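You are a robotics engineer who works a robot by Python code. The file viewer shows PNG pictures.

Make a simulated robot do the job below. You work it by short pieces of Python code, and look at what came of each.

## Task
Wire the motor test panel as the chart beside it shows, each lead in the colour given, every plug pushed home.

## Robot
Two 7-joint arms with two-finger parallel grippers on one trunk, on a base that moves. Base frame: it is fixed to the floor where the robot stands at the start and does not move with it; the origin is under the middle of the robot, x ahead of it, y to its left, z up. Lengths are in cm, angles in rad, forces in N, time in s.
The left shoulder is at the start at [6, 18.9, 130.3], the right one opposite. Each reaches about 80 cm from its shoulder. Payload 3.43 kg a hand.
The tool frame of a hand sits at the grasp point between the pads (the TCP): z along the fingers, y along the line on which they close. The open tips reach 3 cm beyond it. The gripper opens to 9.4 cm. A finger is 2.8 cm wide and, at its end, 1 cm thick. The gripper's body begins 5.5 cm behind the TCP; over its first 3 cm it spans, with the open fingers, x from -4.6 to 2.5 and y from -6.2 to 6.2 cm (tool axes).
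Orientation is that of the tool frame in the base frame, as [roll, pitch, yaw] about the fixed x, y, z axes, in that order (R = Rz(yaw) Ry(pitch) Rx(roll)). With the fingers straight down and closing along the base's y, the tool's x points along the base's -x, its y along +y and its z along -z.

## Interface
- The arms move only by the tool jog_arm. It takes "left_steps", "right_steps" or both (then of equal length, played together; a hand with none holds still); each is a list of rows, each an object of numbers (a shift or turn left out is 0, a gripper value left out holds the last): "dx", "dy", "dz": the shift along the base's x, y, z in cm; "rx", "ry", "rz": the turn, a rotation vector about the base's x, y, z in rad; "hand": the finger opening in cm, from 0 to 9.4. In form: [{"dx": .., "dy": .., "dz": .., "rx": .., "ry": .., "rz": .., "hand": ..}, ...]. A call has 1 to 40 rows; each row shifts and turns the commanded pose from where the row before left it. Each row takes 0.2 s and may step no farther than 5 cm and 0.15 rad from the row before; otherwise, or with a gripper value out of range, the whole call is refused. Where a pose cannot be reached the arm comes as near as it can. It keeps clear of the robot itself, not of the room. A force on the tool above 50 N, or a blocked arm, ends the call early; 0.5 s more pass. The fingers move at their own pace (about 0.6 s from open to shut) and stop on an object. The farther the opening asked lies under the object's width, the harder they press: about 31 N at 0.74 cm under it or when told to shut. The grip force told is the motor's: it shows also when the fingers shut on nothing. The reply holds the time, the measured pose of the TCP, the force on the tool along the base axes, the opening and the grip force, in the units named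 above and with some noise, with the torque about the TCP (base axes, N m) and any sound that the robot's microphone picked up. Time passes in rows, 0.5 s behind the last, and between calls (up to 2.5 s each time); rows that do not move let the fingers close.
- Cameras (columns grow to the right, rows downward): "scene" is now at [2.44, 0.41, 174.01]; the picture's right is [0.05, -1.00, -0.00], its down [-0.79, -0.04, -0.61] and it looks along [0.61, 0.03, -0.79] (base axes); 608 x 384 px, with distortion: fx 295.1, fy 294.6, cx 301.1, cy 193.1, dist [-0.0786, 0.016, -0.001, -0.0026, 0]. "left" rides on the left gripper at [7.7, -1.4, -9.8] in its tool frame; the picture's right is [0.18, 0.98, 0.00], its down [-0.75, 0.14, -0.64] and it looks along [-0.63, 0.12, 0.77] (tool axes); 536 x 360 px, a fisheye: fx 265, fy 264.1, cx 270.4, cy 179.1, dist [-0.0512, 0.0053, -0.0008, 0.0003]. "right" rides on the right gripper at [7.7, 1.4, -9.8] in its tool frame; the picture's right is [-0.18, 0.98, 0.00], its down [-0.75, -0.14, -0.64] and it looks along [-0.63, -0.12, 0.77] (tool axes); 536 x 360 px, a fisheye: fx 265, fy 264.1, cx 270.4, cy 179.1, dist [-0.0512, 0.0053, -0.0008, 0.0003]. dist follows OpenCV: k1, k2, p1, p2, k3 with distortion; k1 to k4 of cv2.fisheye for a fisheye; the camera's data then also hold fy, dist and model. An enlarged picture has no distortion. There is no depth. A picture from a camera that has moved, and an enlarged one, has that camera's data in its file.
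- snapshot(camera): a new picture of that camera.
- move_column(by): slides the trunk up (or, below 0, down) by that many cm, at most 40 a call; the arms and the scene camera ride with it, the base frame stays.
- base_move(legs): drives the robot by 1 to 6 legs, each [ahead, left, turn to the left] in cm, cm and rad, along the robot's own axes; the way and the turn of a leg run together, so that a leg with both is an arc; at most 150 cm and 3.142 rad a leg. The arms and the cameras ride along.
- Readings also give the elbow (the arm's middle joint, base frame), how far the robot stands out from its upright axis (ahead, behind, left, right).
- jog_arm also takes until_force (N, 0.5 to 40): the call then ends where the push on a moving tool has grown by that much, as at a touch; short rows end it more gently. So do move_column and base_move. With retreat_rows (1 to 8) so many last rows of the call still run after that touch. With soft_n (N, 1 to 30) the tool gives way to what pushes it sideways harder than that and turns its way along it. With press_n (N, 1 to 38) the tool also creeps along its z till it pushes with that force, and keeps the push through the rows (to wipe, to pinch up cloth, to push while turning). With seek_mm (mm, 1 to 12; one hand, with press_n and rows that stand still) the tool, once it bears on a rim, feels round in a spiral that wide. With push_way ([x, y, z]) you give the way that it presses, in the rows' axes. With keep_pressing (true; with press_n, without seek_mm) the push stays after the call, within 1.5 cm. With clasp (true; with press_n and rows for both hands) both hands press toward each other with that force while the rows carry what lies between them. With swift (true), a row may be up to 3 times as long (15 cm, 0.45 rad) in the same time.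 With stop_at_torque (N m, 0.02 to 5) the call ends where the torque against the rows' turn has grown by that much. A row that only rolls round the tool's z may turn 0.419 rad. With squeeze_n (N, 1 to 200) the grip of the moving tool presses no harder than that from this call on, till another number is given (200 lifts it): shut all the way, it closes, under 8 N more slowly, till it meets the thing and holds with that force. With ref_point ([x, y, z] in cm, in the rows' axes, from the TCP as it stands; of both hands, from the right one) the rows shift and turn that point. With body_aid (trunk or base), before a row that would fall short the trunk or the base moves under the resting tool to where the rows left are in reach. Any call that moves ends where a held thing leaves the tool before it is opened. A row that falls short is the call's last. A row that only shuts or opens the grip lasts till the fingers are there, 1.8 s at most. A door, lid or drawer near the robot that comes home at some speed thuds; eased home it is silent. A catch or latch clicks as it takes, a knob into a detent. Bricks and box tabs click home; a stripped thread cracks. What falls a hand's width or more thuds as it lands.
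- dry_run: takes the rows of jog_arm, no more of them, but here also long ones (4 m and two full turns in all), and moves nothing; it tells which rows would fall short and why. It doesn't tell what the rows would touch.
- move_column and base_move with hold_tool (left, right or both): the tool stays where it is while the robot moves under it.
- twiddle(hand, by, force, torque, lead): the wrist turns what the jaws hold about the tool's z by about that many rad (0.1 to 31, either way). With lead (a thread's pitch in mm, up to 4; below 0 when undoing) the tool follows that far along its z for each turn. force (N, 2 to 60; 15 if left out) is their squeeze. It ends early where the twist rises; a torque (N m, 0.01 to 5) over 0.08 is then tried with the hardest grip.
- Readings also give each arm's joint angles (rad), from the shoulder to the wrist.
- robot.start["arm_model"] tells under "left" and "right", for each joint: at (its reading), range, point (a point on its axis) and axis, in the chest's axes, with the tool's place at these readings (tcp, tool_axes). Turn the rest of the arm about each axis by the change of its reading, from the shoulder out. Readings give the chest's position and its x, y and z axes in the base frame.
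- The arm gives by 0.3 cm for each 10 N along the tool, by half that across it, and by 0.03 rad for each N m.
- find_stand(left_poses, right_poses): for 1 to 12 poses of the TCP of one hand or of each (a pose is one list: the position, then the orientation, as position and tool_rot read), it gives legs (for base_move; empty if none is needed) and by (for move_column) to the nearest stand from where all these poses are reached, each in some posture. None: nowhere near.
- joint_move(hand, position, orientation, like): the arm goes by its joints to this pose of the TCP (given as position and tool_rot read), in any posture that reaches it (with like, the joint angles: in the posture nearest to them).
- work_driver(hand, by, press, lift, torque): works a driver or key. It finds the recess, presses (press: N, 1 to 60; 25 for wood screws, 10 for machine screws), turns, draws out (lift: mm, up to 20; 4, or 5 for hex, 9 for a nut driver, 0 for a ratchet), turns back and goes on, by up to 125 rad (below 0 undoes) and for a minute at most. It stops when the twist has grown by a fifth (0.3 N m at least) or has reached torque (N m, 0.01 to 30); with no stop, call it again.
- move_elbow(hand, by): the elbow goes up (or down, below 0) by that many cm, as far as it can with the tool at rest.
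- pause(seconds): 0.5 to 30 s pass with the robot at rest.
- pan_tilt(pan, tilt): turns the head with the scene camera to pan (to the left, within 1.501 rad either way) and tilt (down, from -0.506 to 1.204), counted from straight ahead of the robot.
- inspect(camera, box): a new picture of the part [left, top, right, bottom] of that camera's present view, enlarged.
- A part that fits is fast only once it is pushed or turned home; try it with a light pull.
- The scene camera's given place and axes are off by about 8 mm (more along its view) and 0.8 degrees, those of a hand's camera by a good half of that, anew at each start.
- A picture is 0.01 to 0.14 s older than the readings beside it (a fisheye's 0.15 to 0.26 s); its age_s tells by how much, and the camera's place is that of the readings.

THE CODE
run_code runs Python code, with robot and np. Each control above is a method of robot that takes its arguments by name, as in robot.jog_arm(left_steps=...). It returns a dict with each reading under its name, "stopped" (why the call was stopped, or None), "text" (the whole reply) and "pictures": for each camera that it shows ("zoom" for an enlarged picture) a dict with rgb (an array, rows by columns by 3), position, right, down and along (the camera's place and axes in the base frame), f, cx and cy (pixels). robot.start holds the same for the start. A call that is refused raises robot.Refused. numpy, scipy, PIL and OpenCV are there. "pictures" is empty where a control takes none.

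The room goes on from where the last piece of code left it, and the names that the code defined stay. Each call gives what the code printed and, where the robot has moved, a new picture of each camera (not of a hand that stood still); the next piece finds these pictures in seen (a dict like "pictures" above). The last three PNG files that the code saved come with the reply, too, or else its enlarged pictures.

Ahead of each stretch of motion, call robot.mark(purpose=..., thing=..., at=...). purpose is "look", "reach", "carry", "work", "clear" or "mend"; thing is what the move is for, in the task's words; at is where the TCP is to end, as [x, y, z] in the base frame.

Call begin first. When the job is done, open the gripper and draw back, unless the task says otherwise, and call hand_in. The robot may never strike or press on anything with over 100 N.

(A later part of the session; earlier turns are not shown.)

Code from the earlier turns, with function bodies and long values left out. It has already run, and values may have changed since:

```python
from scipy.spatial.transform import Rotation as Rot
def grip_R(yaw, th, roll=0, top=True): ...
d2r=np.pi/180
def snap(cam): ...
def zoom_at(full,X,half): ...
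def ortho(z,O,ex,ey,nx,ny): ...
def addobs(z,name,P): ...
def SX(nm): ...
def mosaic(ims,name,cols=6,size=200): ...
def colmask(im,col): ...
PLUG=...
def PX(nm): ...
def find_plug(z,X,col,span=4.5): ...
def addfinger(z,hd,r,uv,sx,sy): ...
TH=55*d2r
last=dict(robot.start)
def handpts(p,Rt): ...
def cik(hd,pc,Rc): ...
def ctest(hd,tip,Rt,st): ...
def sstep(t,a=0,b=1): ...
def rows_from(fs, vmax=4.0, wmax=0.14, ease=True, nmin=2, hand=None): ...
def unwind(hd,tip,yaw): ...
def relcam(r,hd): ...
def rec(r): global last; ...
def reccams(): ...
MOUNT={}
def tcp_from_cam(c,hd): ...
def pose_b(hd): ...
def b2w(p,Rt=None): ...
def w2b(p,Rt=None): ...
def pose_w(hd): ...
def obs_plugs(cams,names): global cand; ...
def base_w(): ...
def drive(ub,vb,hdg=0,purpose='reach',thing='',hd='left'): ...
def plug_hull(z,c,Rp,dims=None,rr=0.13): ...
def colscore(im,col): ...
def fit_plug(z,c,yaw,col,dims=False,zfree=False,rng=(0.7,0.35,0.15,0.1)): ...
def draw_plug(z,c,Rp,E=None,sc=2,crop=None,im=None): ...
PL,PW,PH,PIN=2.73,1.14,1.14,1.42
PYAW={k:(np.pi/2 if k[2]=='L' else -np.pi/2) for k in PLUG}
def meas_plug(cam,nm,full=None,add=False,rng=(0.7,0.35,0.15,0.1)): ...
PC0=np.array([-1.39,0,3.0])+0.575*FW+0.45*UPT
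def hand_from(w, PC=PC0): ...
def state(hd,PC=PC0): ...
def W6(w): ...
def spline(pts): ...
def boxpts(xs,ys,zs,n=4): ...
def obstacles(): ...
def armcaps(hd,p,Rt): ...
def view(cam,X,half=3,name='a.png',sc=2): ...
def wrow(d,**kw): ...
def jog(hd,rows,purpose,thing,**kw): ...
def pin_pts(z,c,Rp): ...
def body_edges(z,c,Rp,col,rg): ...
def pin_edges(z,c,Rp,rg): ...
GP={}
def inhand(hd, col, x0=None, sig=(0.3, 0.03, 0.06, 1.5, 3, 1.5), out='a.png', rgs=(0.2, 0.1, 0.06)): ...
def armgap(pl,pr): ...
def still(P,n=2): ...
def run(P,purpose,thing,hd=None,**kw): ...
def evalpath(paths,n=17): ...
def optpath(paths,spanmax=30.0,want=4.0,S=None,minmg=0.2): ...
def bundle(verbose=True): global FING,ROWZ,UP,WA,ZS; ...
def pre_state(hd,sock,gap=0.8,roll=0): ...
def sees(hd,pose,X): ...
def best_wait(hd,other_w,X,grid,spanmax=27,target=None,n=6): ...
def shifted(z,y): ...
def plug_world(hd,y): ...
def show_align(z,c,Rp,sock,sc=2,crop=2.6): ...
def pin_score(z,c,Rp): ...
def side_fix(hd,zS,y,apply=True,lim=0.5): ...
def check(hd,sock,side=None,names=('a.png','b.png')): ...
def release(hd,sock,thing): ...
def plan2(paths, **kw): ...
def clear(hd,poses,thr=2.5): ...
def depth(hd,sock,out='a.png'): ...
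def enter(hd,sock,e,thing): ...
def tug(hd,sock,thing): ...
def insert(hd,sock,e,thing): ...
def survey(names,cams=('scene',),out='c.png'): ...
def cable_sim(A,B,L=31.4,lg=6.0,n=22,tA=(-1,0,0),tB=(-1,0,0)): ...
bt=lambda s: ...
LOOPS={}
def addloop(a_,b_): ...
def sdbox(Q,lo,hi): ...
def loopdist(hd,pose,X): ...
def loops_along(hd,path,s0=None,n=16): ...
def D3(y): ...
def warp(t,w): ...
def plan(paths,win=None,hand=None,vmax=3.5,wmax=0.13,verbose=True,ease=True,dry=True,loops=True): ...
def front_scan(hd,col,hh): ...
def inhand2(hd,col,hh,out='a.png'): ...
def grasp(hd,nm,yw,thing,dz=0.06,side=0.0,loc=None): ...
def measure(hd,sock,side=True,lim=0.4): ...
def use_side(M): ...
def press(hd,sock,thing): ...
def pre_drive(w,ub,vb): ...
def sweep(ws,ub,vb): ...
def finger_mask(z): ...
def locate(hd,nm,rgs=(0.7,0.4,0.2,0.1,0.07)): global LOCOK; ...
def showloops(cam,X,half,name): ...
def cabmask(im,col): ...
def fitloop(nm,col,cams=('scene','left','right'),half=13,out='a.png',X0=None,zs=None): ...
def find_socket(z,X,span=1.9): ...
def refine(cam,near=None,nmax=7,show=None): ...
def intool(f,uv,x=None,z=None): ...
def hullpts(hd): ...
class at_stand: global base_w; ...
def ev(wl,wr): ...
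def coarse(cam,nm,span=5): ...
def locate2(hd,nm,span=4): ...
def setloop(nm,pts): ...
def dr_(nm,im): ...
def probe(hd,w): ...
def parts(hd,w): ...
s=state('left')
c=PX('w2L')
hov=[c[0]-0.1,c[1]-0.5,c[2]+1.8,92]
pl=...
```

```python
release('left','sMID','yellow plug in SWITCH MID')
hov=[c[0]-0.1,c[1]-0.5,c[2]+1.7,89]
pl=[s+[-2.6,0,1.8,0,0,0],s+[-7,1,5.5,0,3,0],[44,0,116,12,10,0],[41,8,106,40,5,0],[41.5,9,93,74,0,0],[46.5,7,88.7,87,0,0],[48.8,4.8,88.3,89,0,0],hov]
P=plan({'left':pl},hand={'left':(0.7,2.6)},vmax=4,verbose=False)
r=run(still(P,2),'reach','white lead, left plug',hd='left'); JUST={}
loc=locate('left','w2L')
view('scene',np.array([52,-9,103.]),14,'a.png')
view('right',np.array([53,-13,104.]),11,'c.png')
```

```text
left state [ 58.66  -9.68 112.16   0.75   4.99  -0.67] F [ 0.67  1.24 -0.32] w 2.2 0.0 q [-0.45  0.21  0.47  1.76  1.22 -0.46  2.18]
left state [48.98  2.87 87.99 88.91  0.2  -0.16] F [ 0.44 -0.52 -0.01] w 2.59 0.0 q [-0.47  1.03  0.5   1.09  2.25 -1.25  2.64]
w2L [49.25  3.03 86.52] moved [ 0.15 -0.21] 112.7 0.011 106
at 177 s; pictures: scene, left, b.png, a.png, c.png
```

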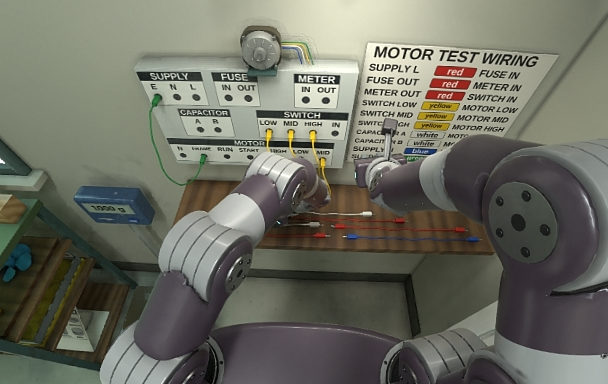

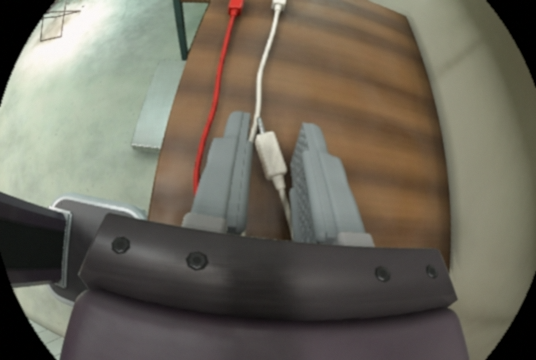

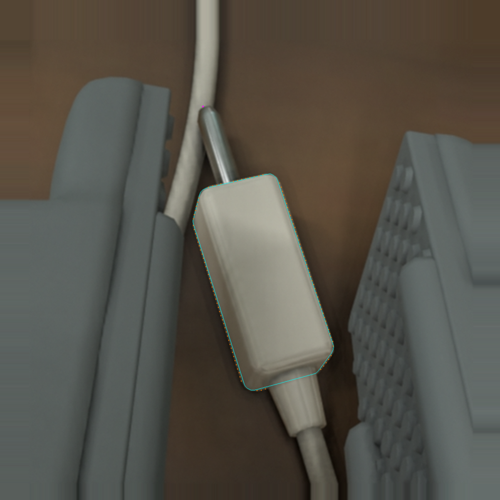

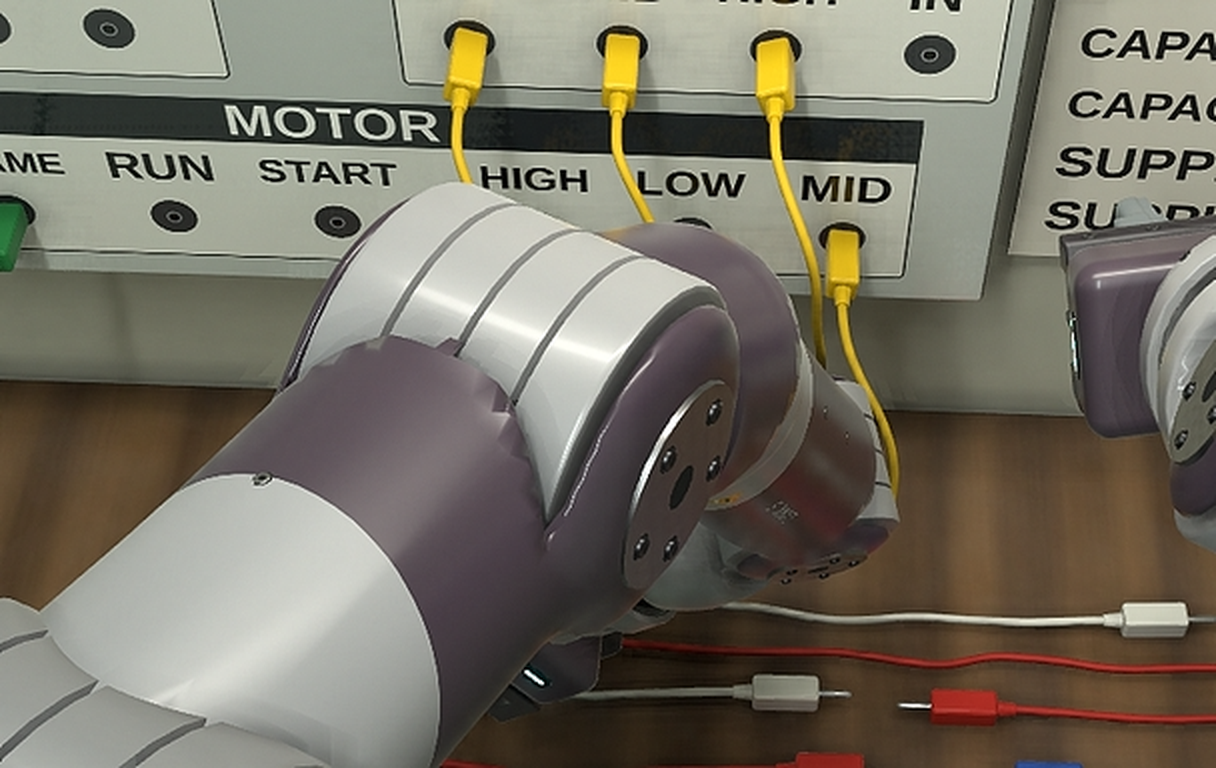

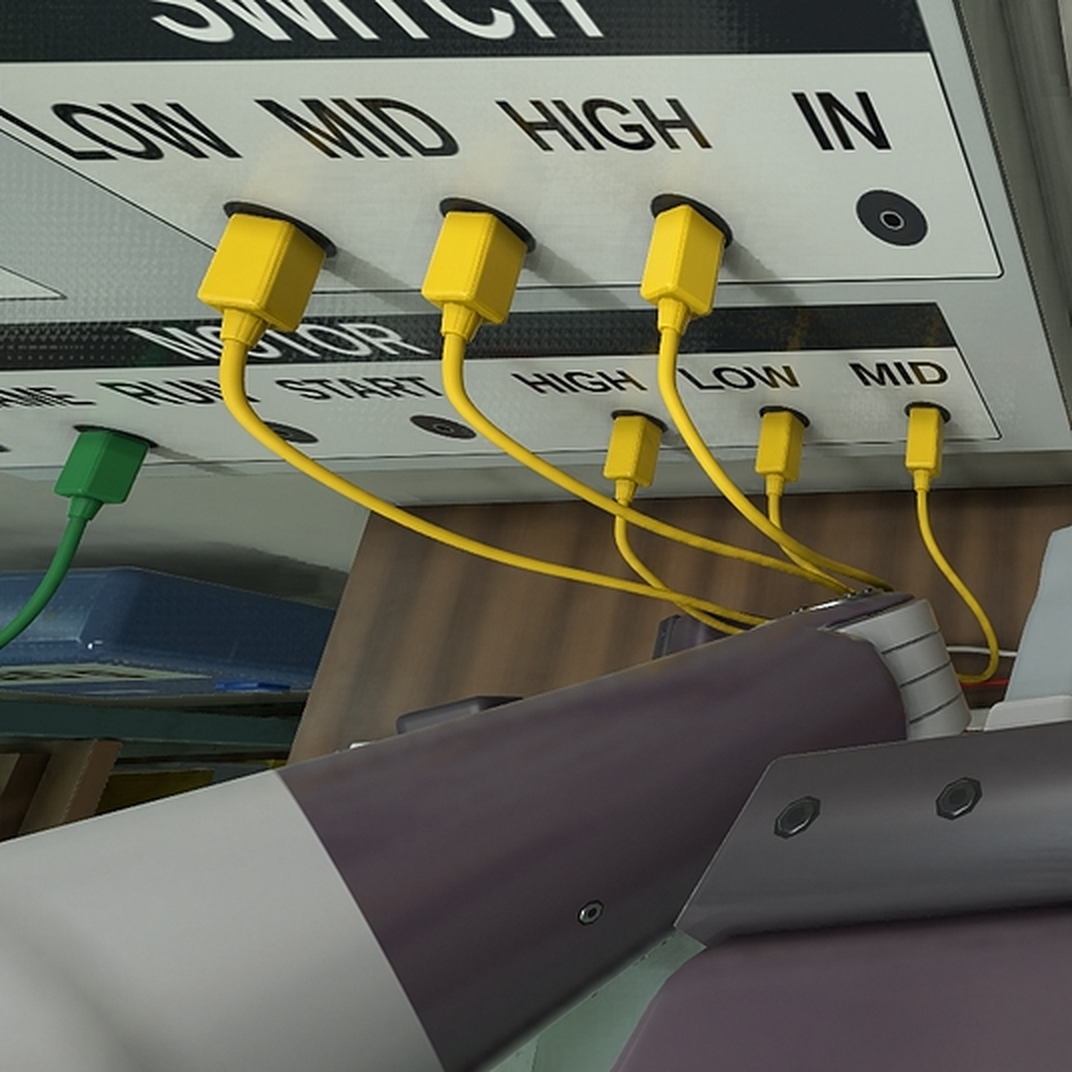

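```python
g=grasp('left','w2L',94,'white lead, left plug',dz=0.16,side=0.1,loc=loc)
```

```text
clear {'left': {'wrist/mMID': 2.2}} gap 7.5 (t 0.00) margins 0.48 0.32 span 38.8 rows 3 every row
  loop left sHIGH-mHIGH w-1.7 w-1.9 w-2.1 w-2.3 w-2.5 w-2.7 w-2.9 w-3.0 w-3.1 w-3.2 w-3.3 w-3.4 w-3.4 w-3.5 w-3.5 w-3.5
  loop left sLOW-mLOW w-0.7 w-0.8 w-0.9 w-1.0 w-1.1 w-1.2 w-1.2 w-1.3 w-1.3 w-1.4 w-1.4 w-1.4 w-1.4 w-1.4 w-1.4 w-1.4
  loop left sMID-mMID w-3.2 w-3.1 w-3.0 w-3.0 w-2.9 w-2.8 w-2.7 w-2.6 w-2.6 w-2.5 w-2.4 w-2.3 w-2.3 w-2.2 w-2.1 w-2.1
left state [49.29  3.05 86.8  93.83 -0.26  0.27] F [-0.18 -0.27  0.18] w 2.59 0.2 q [-0.45  1.13  0.44  0.99  2.31 -1.31  2.63]
left state [49.28  3.1  86.82 93.82 -0.21  0.29] F [-0.04 -0.06  0.01] w 1.11 31.0 q [-0.45  1.13  0.45  0.99  2.31 -1.31  2.63]
left in hand [ 0.42  0.01 -0.29  1.67  0.01 -0.56] tip off [ 0.42 -0.02 -0.29]
at 179 s; pictures: scene, left, a.png
```

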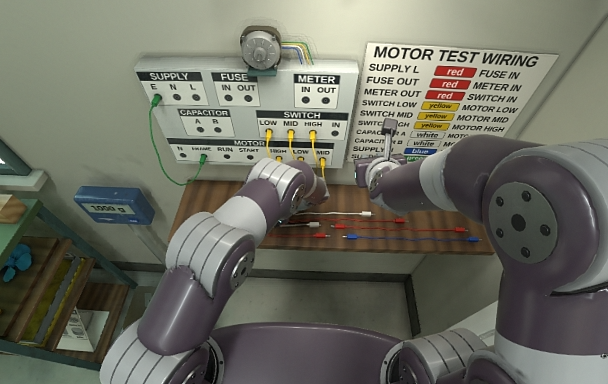

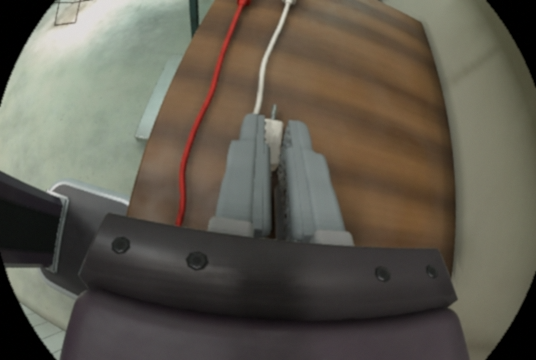

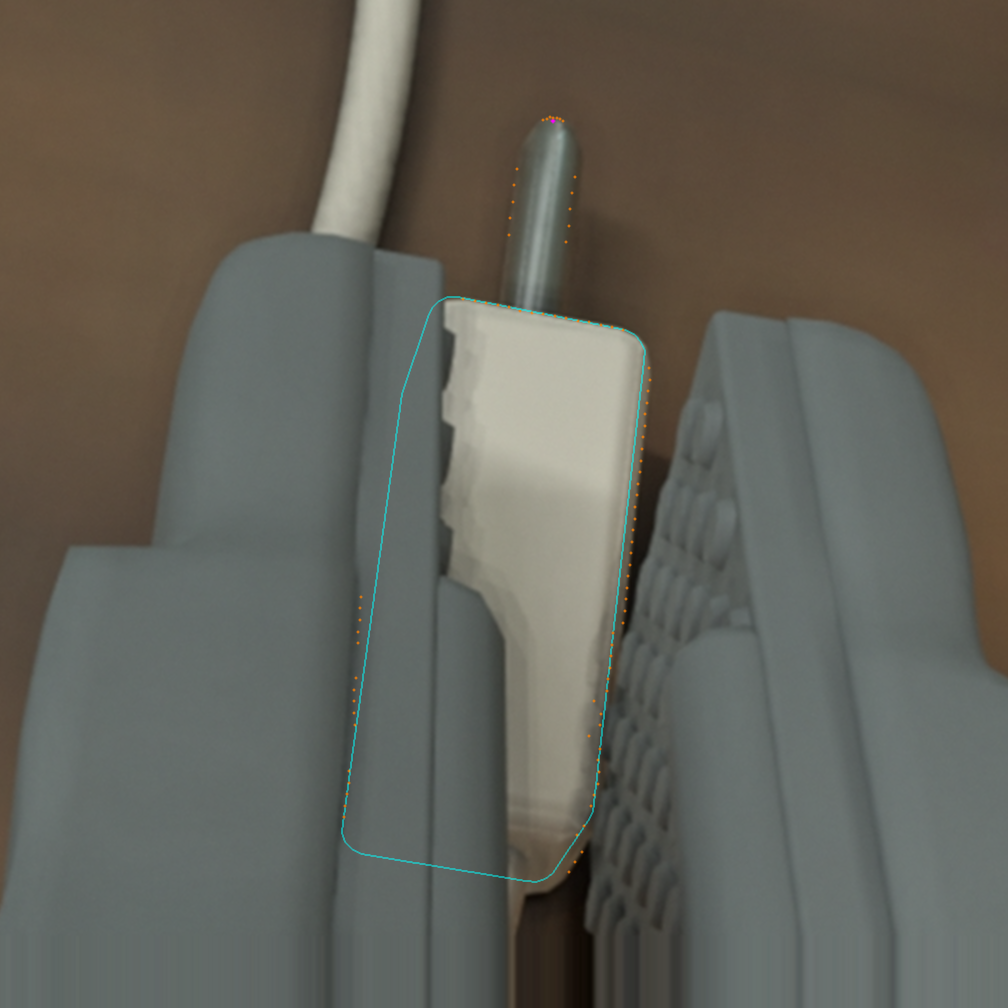

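```python
cR=PX('w2R'); dr=D3(PYAW['w2R'])
pl=[[50.4,3.0,88.3,87],[50,1.5,91.3,64],[48.4,-1.0,90.7,22]]
pr=[[50.5,-32,104,-8,-5,0],[51,-33.5,94,-40,0,0],[*(cR-0.3*dr+[0,0,2.2]),-74]]
P=plan({'left':pl,'right':pr},win={'left':(0,.7),'right':(.15,1)},vmax=3.5)
```

```text
clear {'left': {'wrist/mMID': 2.3}, 'right': {}} gap 3.1 (t 0.93) margins 0.12 0.24 span 38.8 rows 18 every row is in reach
  loop left sHIGH-mHIGH w-3.4 w-2.8 w-2.0 b-2.1 b-2.0 b-1.0 b0.4 . . . . . . . . .
  loop left sLOW-mLOW w-1.3 w-1.2 w-0.8 c-0.1 c-0.7 c-1.0 b-1.3 b-0.8 b0.4 . . . . . . .
  loop left sMID-mMID w-2.2 w-2.7 w-3.1 w-3.3 w-3.2 w-3.1 w-1.7 . . . . . . . . .
  loop right sHIGH-mHIGH . . . . . . . . . . . . . . . w-1.4
  loop right sLOW-mLOW . . . . . . . . . . . . . . . w-0.4
  loop right sMID-mMID . . . . . . . . . . . . . . w-1.7 w-3.1
at 179 s; pictures: scene
```

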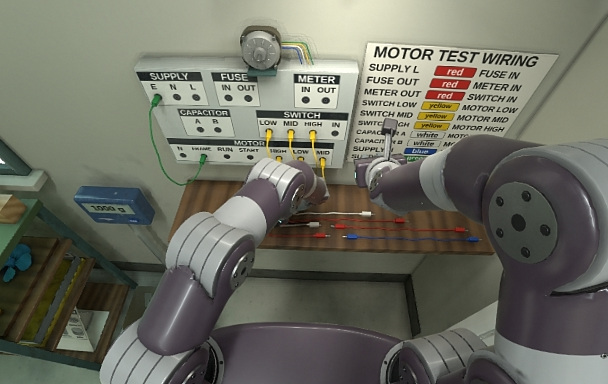

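```python
assert P['ok']
r=run(still(P,2),'reach','white lead, right plug',hd='right')
loc=locate2('right','w2R')
view('scene',np.array([52,-12,95.]),18,'a.png')
```

```text
left state [48.44 -0.98 90.9  22.18  0.29 -0.3 ] F [ 0.18 -0.27 -0.29] w 1.11 31.0 q [-0.5   0.24  1.23  1.54  0.98 -0.88  3.  ]
right state [ 53.22 -31.96  88.59 -73.98  -0.34   0.04] F [ 0.12  0.22 -0.13] w 2.21 0.0 q [-0.44  0.99  0.44  1.23  2.01 -1.11  2.6 ]
coarse w2R [ 53.52 -32.34] -85 3.21
w2R [ 53.45 -32.16  86.52] moved [-0.08  0.18] -84.8 0.017 103
at 183 s; pictures: scene, right, left, b.png, a.png
```

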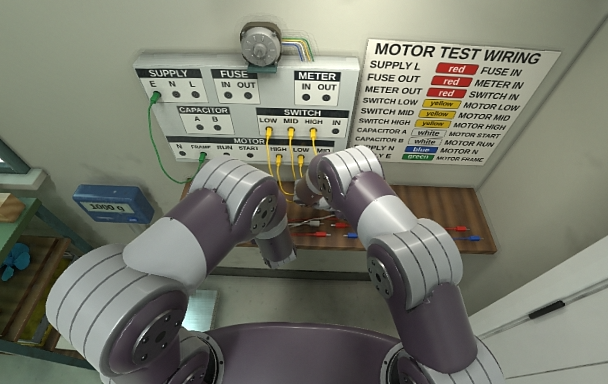

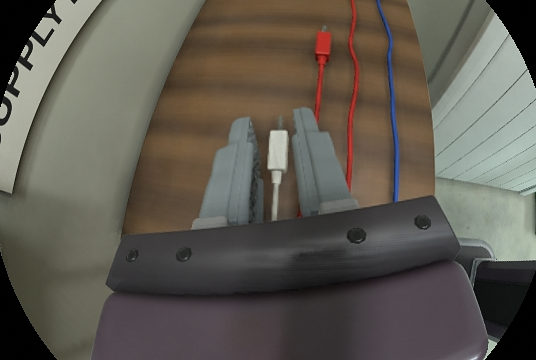

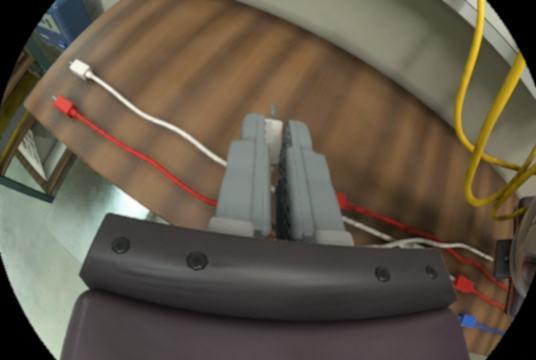

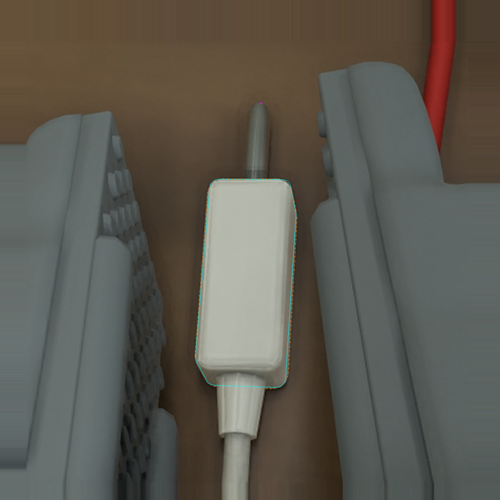

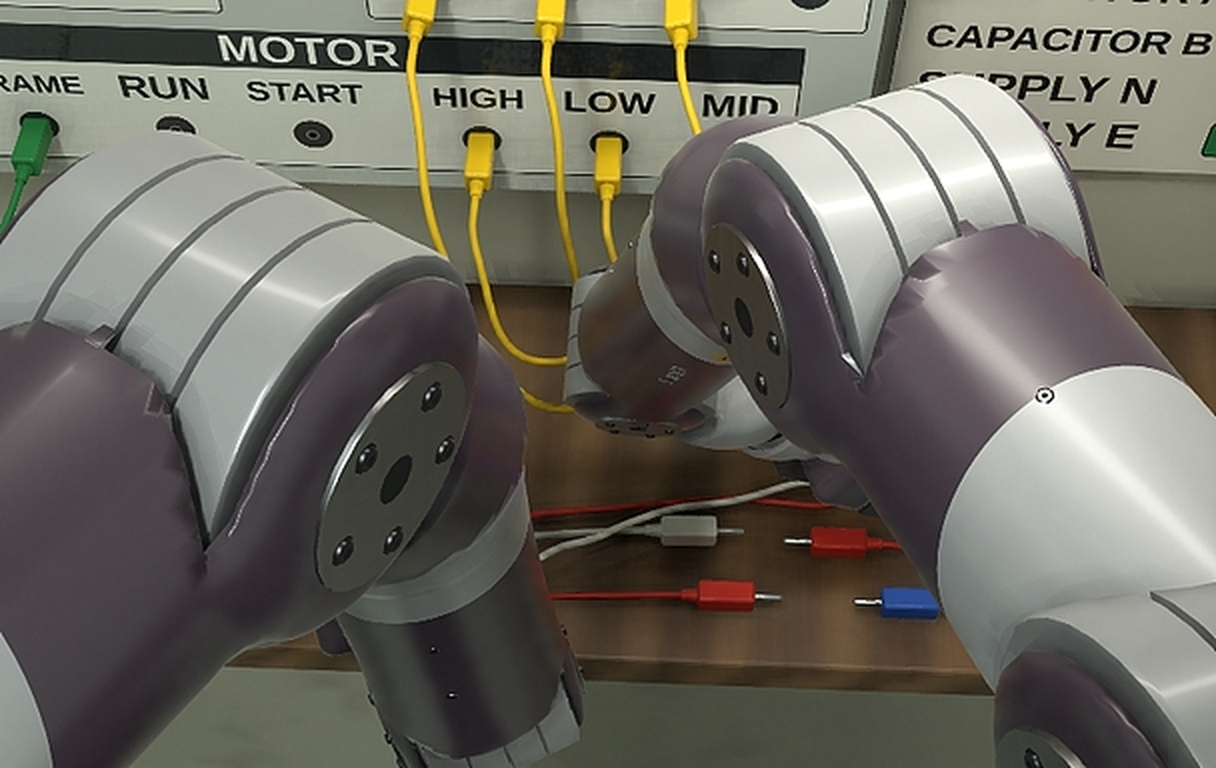

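```python
g=grasp('right','w2R',-76,'white lead, right plug',dz=-0.03,side=0.1,loc=loc)
```

```text
clear {'right': {}} gap 2.9 (t 1.00) margins 0.15 0.57 span 29.1 rows 4 every row
  loop right sHIGH-mHIGH w-1.4 w-1.5 w-1.5 w-1.6 w-1.7 w-1.8 w-1.9 w-1.9 w-2.0 w-2.1 w-2.1 w-2.2 w-2.2 w-2.2 w-2.2 w-2.3
  loop right sLOW-mLOW w-0.5 w-0.6 w-0.7 w-0.8 w-0.8 w-0.9 w-0.9 w-0.9 w-1.0 w-1.0 w-1.0 w-1.0 w-0.9 w-0.9 w-0.9 w-0.8
  loop right sMID-mMID w-3.1 w-3.1 w-3.1 w-3.1 w-3.0 w-3.0 w-3.0 w-2.9 w-2.9 w-2.8 w-2.7 w-2.7 w-2.6 w-2.6 w-2.5 w-2.4
right state [ 53.52 -32.05  86.56 -75.94   0.45   0.15] F [ 0.29 -0.41 -0.12] w 2.21 0.0 q [-0.44  1.07  0.43  1.16  2.03 -1.12  2.62]
right state [ 53.51 -32.03  86.58 -75.92   0.4    0.17] F [ 0.06 -0.03  0.06] w 1.1 31.4 q [-0.44  1.07  0.43  1.16  2.03 -1.12  2.62]
right in hand [ 0.26  0.03 -0.05  0.84 -0.5   1.46] tip off [ 0.26  0.1  -0.07]
at 185 s; pictures: scene, right, a.png
```

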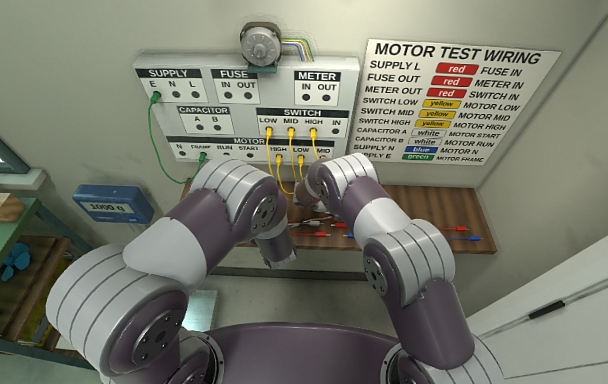

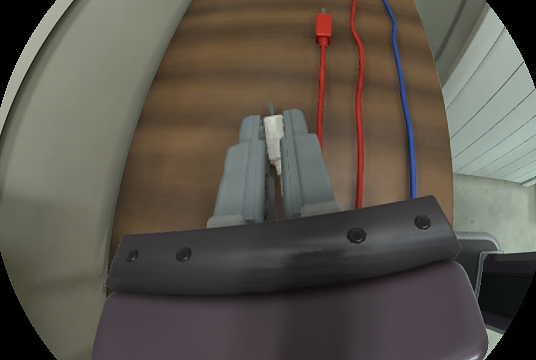

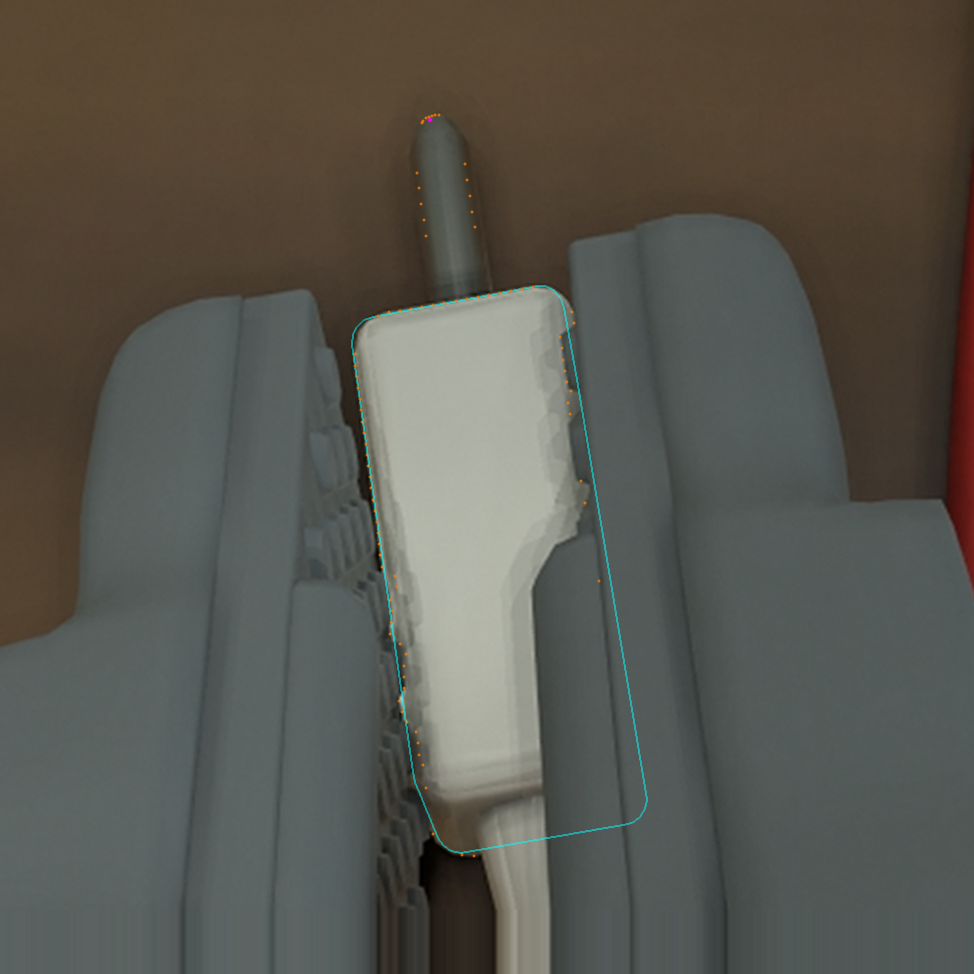

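```python
with at_stand(0,3):
    for hd in('left','right'):
        for sock in('mRUN','cB'):
            print(hd,sock,[(ro,round(armcaps(hd,*hand_from(pre_state(hd,sock,0.7,ro)))[1],2)) for ro in(-20,-10,0,10,20)])
    print('left first'); w=pre_state('left','mRUN',0.7,10); probe('left',w)
    o=best_wait('right',w,SX('mRUN')-[1,0,0],([44,47,50],[-6,-9,-12],[113,117],[0,15],[-20,-10]),spanmax=26,n=4)
    print('right first'); w=pre_state('right','mRUN',0.7,-5); probe('right',w)
    o=best_wait('left',w,SX('mRUN')-[1,0,0],([42,45,48],[22,25,28],[113,117],[0,-15],[20,10]),spanmax=26,n=4)
```

```text
left mRUN [(-20, np.float64(-0.31)), (-10, np.float64(0.11)), (0, np.float64(0.36)), (10, np.float64(0.56)), (20, np.float64(0.74))]
left cB [(-20, np.float64(-0.14)), (-10, np.float64(0.22)), (0, np.float64(0.53)), (10, np.float64(0.61)), (20, np.float64(0.65))]
right mRUN [(-20, np.float64(0.91)), (-10, np.float64(0.83)), (0, np.float64(0.64)), (10, np.float64(0.46)), (20, np.float64(0.23))]
right cB [(-20, np.float64(0.78)), (-10, np.float64(0.72)), (0, np.float64(0.71)), (10, np.float64(0.62)), (20, np.float64(0.37))]
left first
left [ 56.5   8.8 102.7   0.4  10.    0.1] mg 0.56 {} {}
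10.7 (50, -12, 113, 0, -20) 6.6 0.34 True [ 72. 121.]
10.6 (50, -9, 113, 0, -10) 5.0 0.33 True [115. 128.]
10.5 (50, -12, 113, 0, -10) 8.0 0.31 True [ 97. 132.]
10.4 (50, -9, 117, 0, -20) 4.7 0.33 True [104. 133.]
right first
right [ 56.6   8.8 102.5  -1.   -5.    0.4] mg 0.73 {} {}
9.7 (48, 28, 113, 0, 20) 6.1 0.22 True [454. 105.]
9.6 (48, 28, 117, 0, 20) 7.4 0.19 True [443. 120.]
9.2 (48, 25, 117, 0, 20) 4.6 0.2 True [424. 118.]
9.1 (48, 25, 113, 0, 10) 4.5 0.2 True [413. 111.]
at 185 s; pictures: none, as the robot has not moved
```

```python
def mgs(hd,ws): return [round(float(armcaps(hd,*hand_from(W6(w)))[1]),2) for w in ws]
for st in ((0,3),(0,2),(-2,2),(-3,2),(-4,2)):
    with at_stand(*st):
        wl=[44.5,15,90.7,22]; wr=[49,-16.4,86.5,-74]
        print(st,'L',mgs('left',[[48.6,19.9,86.5,76],wl,[46,15,90.7,22],[58.8,8.84,102.45,0,10],[58.8,13.84,112.1,0,10],[58.8,12.3,121.7,0,15]]),'R',mgs('right',[wr,[58.8,9.33,112.1,0,-10],[58.8,2.3,102.45,0,-10],[58.8,4.8,121.7,0,-15]]),np.round(armgap(hand_from(W6(wl)),hand_from(W6(wr)))[0],1),np.round(armgap(hand_from(W6([46,15,90.7,22])),hand_from(W6(wr)))[0],1))
print(last['chest position'])
```

```text
(0, 3) L [0.51, 0.1, 0.12, 0.6, 0.63, 0.51] R [0.48, 0.76, 0.72, 0.62] 2.6 2.0
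(0, 2) L [0.5, 0.08, 0.11, 0.59, 0.6, 0.48] R [0.49, 0.77, 0.74, 0.63] 2.6 2.0
(-2, 2) L [0.54, 0.12, 0.14, 0.64, 0.63, 0.56] R [0.55, 0.82, 0.79, 0.68] 2.6 2.0
(-3, 2) L [0.56, 0.14, 0.16, 0.66, 0.66, 0.57] R [0.56, 0.81, 0.83, 0.69] 2.6 2.0
(-4, 2) L [0.56, 0.16, 0.18, 0.69, 0.68, 0.58] R [0.58, 0.84, 0.86, 0.7] 2.6 2.0
[5.67, -12.73, 117.78]
at 185 s; pictures: none, as the robot has not moved
```

```python
c=state('right')[:3]
pr=[[*(c+[-0.3,0,3.2]),-72],[50.5,-31.5,96,-38,-4,0],[46,-27.5,110,-4,-12,0]]
pl=[None,[47.6,-1.5,94,20,4,0],[46,-2.5,101,12,12,0]]
P=plan({'left':pl,'right':pr},vmax=3.8)
sweep({'left':pl[-1],'right':pr[-1]},-2.5,2.5)
```

```text
clear {'left': {}, 'right': {}} gap 2.2 (t 0.70) margins 0.15 0.23 span 29.1 rows 12 every row is in reach
  loop left sLOW-mLOW . . . . . . . . . . . . . . f0.1 f-0.4
  loop right sHIGH-mHIGH w-2.1 w-1.6 w-1.1 w-0.3 . . . . . . . . . . . .
  loop right sLOW-mLOW w-0.8 w-0.7 w-0.3 w0.4 . . . . . . . . . . . .
  loop right sMID-mMID w-2.5 w-3.1 w-3.5 w-3.3 w-2.9 w-2.2 w-1.1 w0.2 . . . . . . . .
 sweep left {} {'pE-mFRAME': np.float64(6.1), 'sHIGH-mHIGH': np.float64(6.1), 'sLOW-mLOW': np.float64(-0.4), 'sMID-mMID': np.float64(4.5)}
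 sweep right {} {'pE-mFRAME': np.float64(27.4), 'sHIGH-mHIGH': np.float64(7.4), 'sLOW-mLOW': np.float64(7.2), 'sMID-mMID': np.float64(5.2)}
at 185 s; pictures: scene
```

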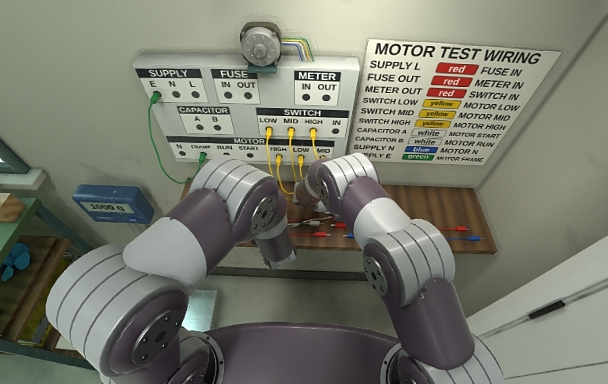

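```python
pr=[[*(c+[-0.3,0,3.2]),-72],[50.5,-31.8,96,-38,-2,0],[46,-27.3,109.5,-3,-9,0]]
pl=[None,[47.8,-1.0,94,18,3,0],[46.3,-1,101,10,8,0]]
P=plan({'left':pl,'right':pr},vmax=3.8,loops=False)
assert P['ok'] and P['span']<30
r=run(P,'carry','white lead',hd='right')
showloops('scene',np.array([51,-9,103.]),17,'a.png')
```

```text
clear {'left': {}, 'right': {}} gap 2.6 (t 0.37) margins 0.15 0.22 span 29.1 rows 12 every row is in reach
left state [ 46.35  -1.23 101.05   9.73   7.83   0.14] F [0.5  0.89 0.3 ] w 1.11 30.5 q [-0.49 -0.13  1.1   1.91  0.93 -0.8   2.72]
right state [ 45.72 -27.38 109.34  -2.97  -9.15  -0.14] F [ 0.16  0.79 -0.7 ] w 1.09 30.5 q [-0.42 -0.2   0.66  2.25  0.85 -0.64  2.56]
at 189 s; pictures: scene, right, left, a.png
```

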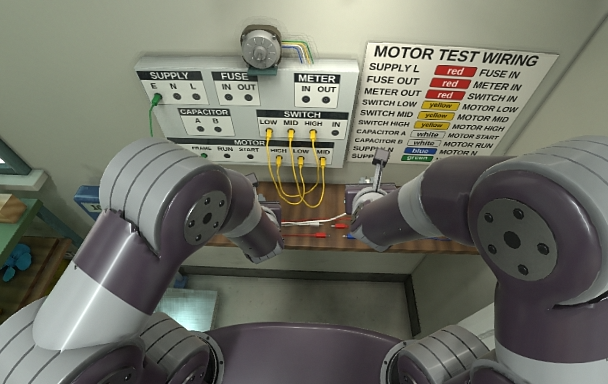

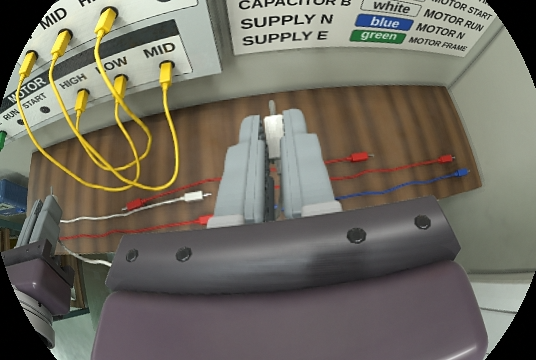

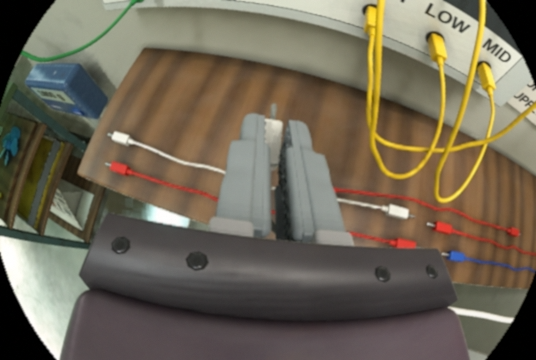

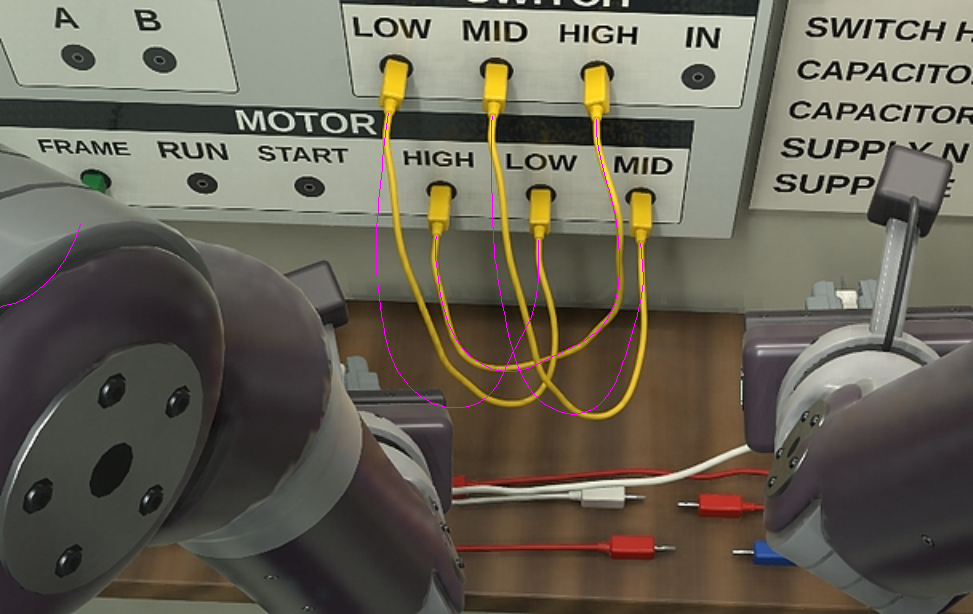

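```python
a_=np.array([[56.7,-3.7,112.1],[53.9,-3.7,110.8],[52,-4,108.3],[50.8,-4.7,105.3],[50,-5.8,102.2],[49.4,-7.2,99.3],[49,-9.5,97.3],[49.7,-12.2,97.2],[51.8,-12.7,99.3],[54.1,-11.9,101.5],[56.7,-11.74,102.45]])
setloop('sLOW-mLOW',a_); fitloop('sLOW-mLOW','y',out='a.png')
b_=np.array([[56.7,-9.2,112.1],[53.9,-9.3,110.8],[51.7,-9.6,108.5],[50.2,-10.1,105.6],[49,-10.8,102.6],[48.2,-12.2,99.8],[48,-14.8,98.3],[49.2,-17.3,98.6],[51.6,-17.9,100.2],[54.1,-17.8,101.7],[56.7,-17.76,102.45]])
setloop('sMID-mMID',b_); fitloop('sMID-mMID','y',out='b.png')
sweep({'left':state('left'),'right':state('right')},-2.5,2.5)
```

```text
sLOW-mLOW [[56.7, -3.7, 112.1], [53.8, -4.1, 110.9], [51.7, -4.6, 108.6], [50.4, -5.2, 105.8], [49.5, -6.2, 102.9], [48.9, -7.3, 100.0], [48.7, -9.5, 97.7], [49.7, -12.3, 97.6], [51.7, -13.0, 99.8], [54.1, -12.3, 101.7]]
sMID-mMID [[56.7, -9.2, 112.1], [53.9, -9.8, 111.0], [51.9, -10.3, 108.5], [51.0, -10.6, 105.6], [50.0, -11.2, 102.7], [48.2, -12.7, 100.6], [47.4, -14.7, 98.4], [49.1, -17.1, 98.1], [51.5, -17.8, 99.9], [54.1, -18.0, 101.8]]
 sweep left {} {'pE-mFRAME': np.float64(5.3), 'sHIGH-mHIGH': np.float64(6.5), 'sLOW-mLOW': np.float64(3.0), 'sMID-mMID': np.float64(7.8)}
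 sweep right {} {'pE-mFRAME': np.float64(27.5), 'sHIGH-mHIGH': np.float64(7.5), 'sLOW-mLOW': np.float64(9.2), 'sMID-mMID': np.float64(8.2)}
at 189 s; pictures: a.png, b.png
```

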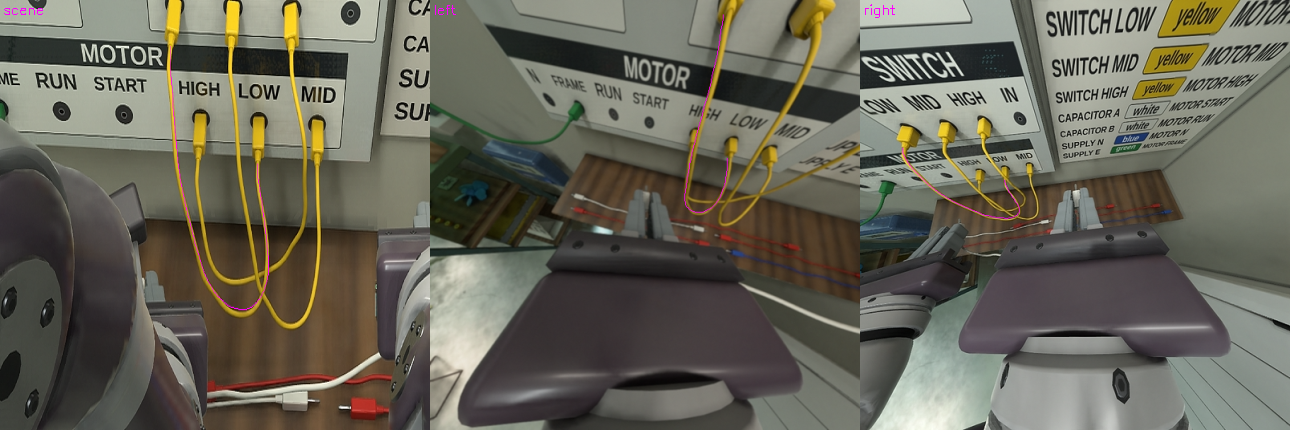

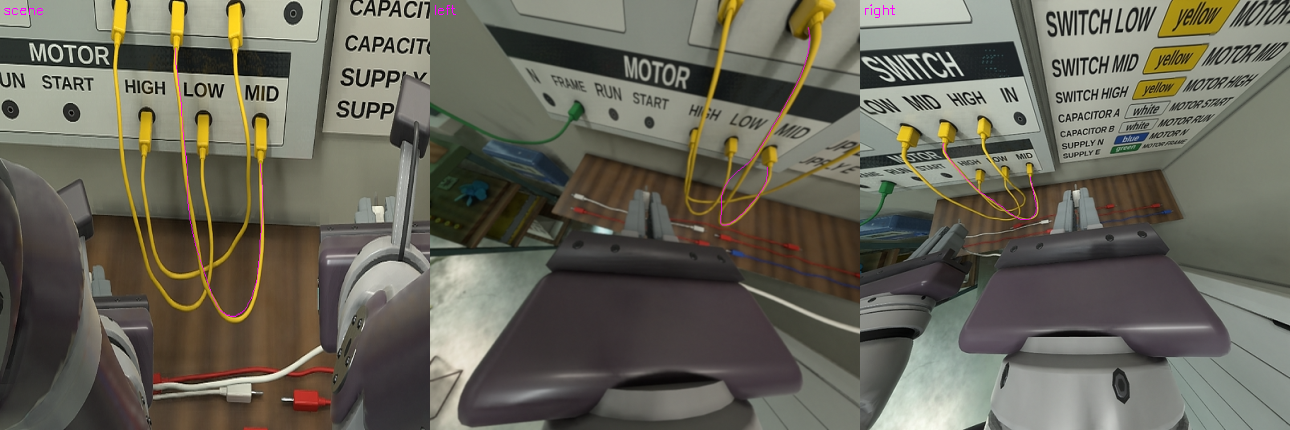

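```python
r=drive(-2.5,2.5,purpose='carry',thing='white lead',hd='left')
print(state('left'),state('right'))
wl=pre_state('left','mRUN',0.7,5)
P=plan({'left':[[46,10.3,102.5,4,6,0],[52,8.9,102.9,1,5,0],wl],'right':[[49,-10,114,0,-12,0]]},vmax=3.2)
```

```text
drive None [-2.24  2.83 -0.  ]
[ 42.37  16.09 101.03  10.45   7.84   0.08] [ 42.13 -10.21 109.47  -2.47  -9.17  -0.1 ]
clear {'left': {}, 'right': {}} gap 6.7 (t 0.63) margins 0.24 0.22 span 27.2 rows 7 every row is in reach
at 191 s; pictures: scene, right, left
```

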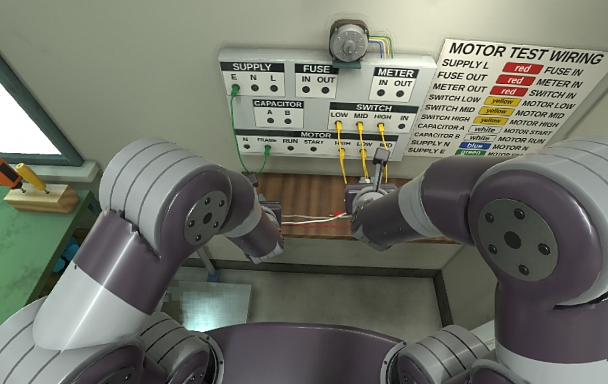

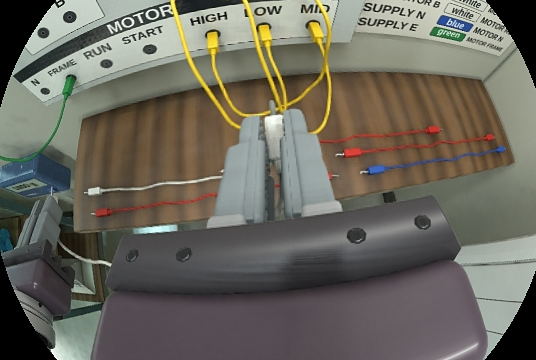

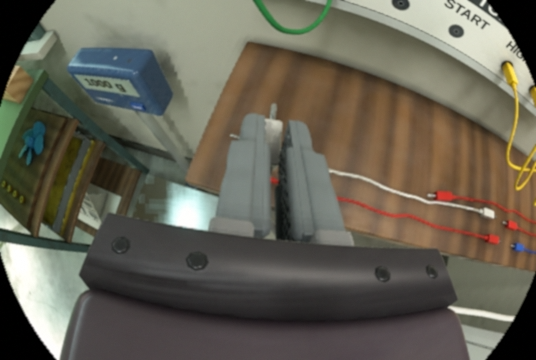

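```python
f,y=refine('right',SX('mSTART'),nmax=8)
assert P['ok'] and np.abs(y[:3]).max()<0.6
r=run(still(P,2),'carry','white lead to MOTOR RUN',hd='left')
M=measure('left','mRUN')
```

```text
right refined ['mSTART', 'mRUN', 'cB', 'mHIGH', 'cA', 'mFRAME', 'mLOW', 'mN'] [-0.04  0.06  0.05] rms 0.006
left state [ 56.4    8.69 102.82   0.37   5.08  -0.06] F [ 0.15  0.09 -0.69] w 1.11 31.4 q [-0.4   0.24  0.89  1.46  0.86 -0.51  2.52]
right state [ 48.94 -10.05 113.79  -0.04 -12.06   0.01] F [-0.05 -0.12  0.07] w 1.09 31.1 q [-0.32 -0.04  0.47  2.09  0.95 -0.48  2.28]
left refined ['mRUN', 'mSTART', 'mFRAME', 'mN', 'mHIGH'] [ 0.17  0.37 -0.17] rms 0.008
left in hand [ 0.41 -0.02 -0.28  2.61  3.75  1.07] tip off [ 0.41  0.03 -0.09]
right refined ['mRUN', 'mSTART', 'cB', 'mFRAME', 'cA', 'mN'] [0.03 0.14 0.06] rms 0.007
side view: shift along ray 0.12 ->  [ 0.06 -0.   -0.1 ] score 0.42 0.23
tip-socket [-0.62  0.26  0.1 ]
at 193 s; pictures: scene, right, left, a.png
```

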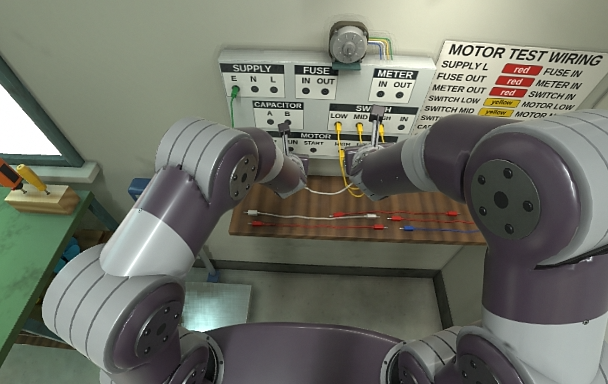

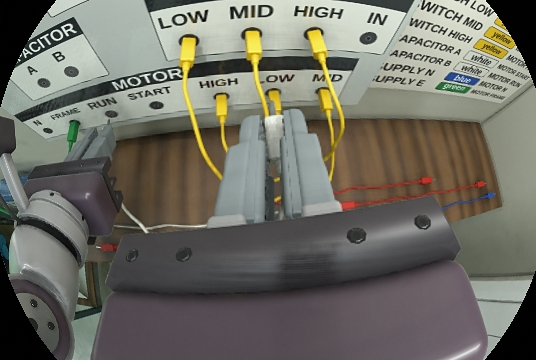

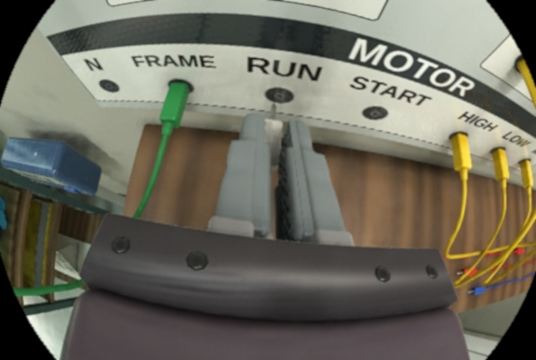

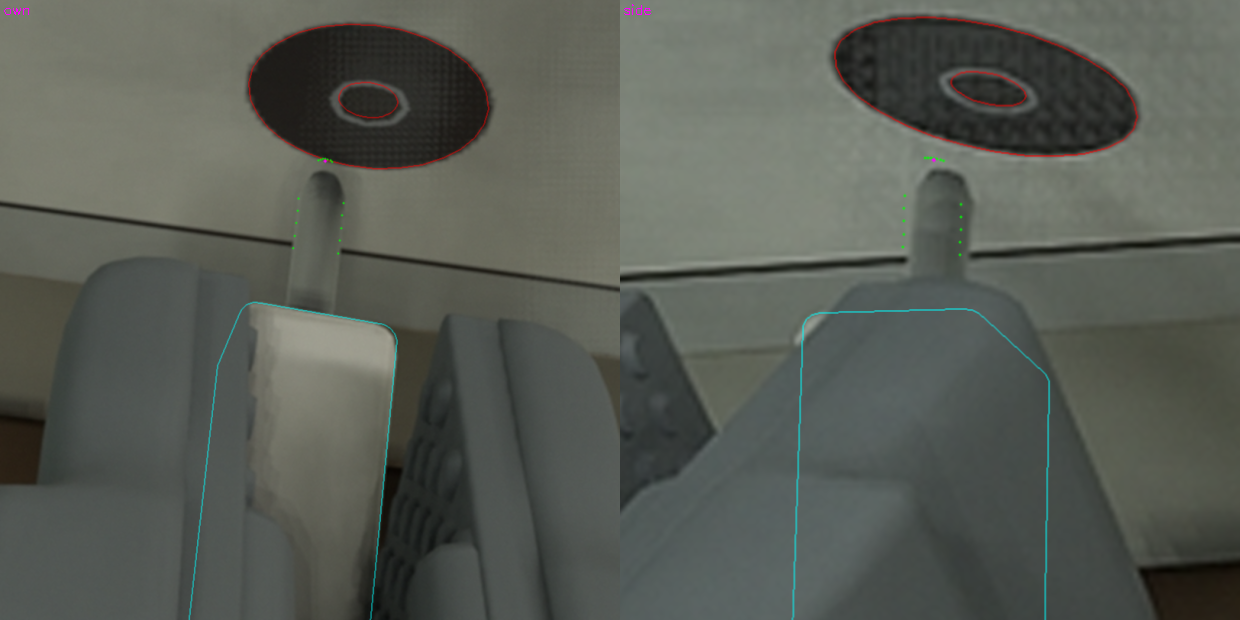

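```python
def setgp(hd,x):
    x=np.array(x,float); p,Rt=pose_w(hd); B=Rt@grip_R(0,TH).T; c0=p+Rt@PC0
    c=c0+B@x[:3]; Rp=B@Rot.from_euler('xyz',[x[3]*d2r,-x[4]*d2r,x[5]*d2r]).as_matrix()
    GP[hd]=dict(x=x,c=Rt.T@(c-p),R=Rt.T@Rp,tip=Rt.T@(c+Rp[:,0]*(PL/2+PIN)-p),col=GP[hd]['col'])
def measure_fixed(hd,sock,x=None,side=True):
    ot='left' if hd=='right' else 'right'
    if x is not None: setgp(hd,x)
    f,y=refine(hd,SX(sock),nmax=5)
    c,Rp,tip,_=plug_world(hd,y); z=shifted(zoom_at(f,c+Rp[:,0]*1.6,2.8),y); z2=None
    if side:
        f2=snap(ot); z2=zoom_at(f2,tip,2.6)
        if z2 is not None: f2,y2=refine(ot,SX(sock),nmax=6); z2=shifted(z2,y2)
    ims=[('own',show_align(z,c,Rp,sock,crop=2.2))]+([('side',show_align(z2,c,Rp,sock,sc=5,crop=2.2))] if z2 is not None else [])
    mosaic(ims,'a.png',cols=2,size=620); print('tip-socket',tip-SX(sock))
    return dict(e=tip-SX(sock),y=y,z2=z2,hd=hd,sock=sock)
M=measure_fixed('left','mRUN',[0.42,0.0,-0.29,1.0,0.8,0.3])
```

```text
left refined ['mRUN', 'mSTART', 'mFRAME', 'mN', 'mHIGH'] [ 0.17  0.37 -0.17] rms 0.008
right refined ['mRUN', 'mSTART', 'cB', 'mFRAME', 'cA', 'mN'] [0.03 0.14 0.06] rms 0.007
tip-socket [-0.61  0.26 -0.06]
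at 193 s; pictures: a.png
```

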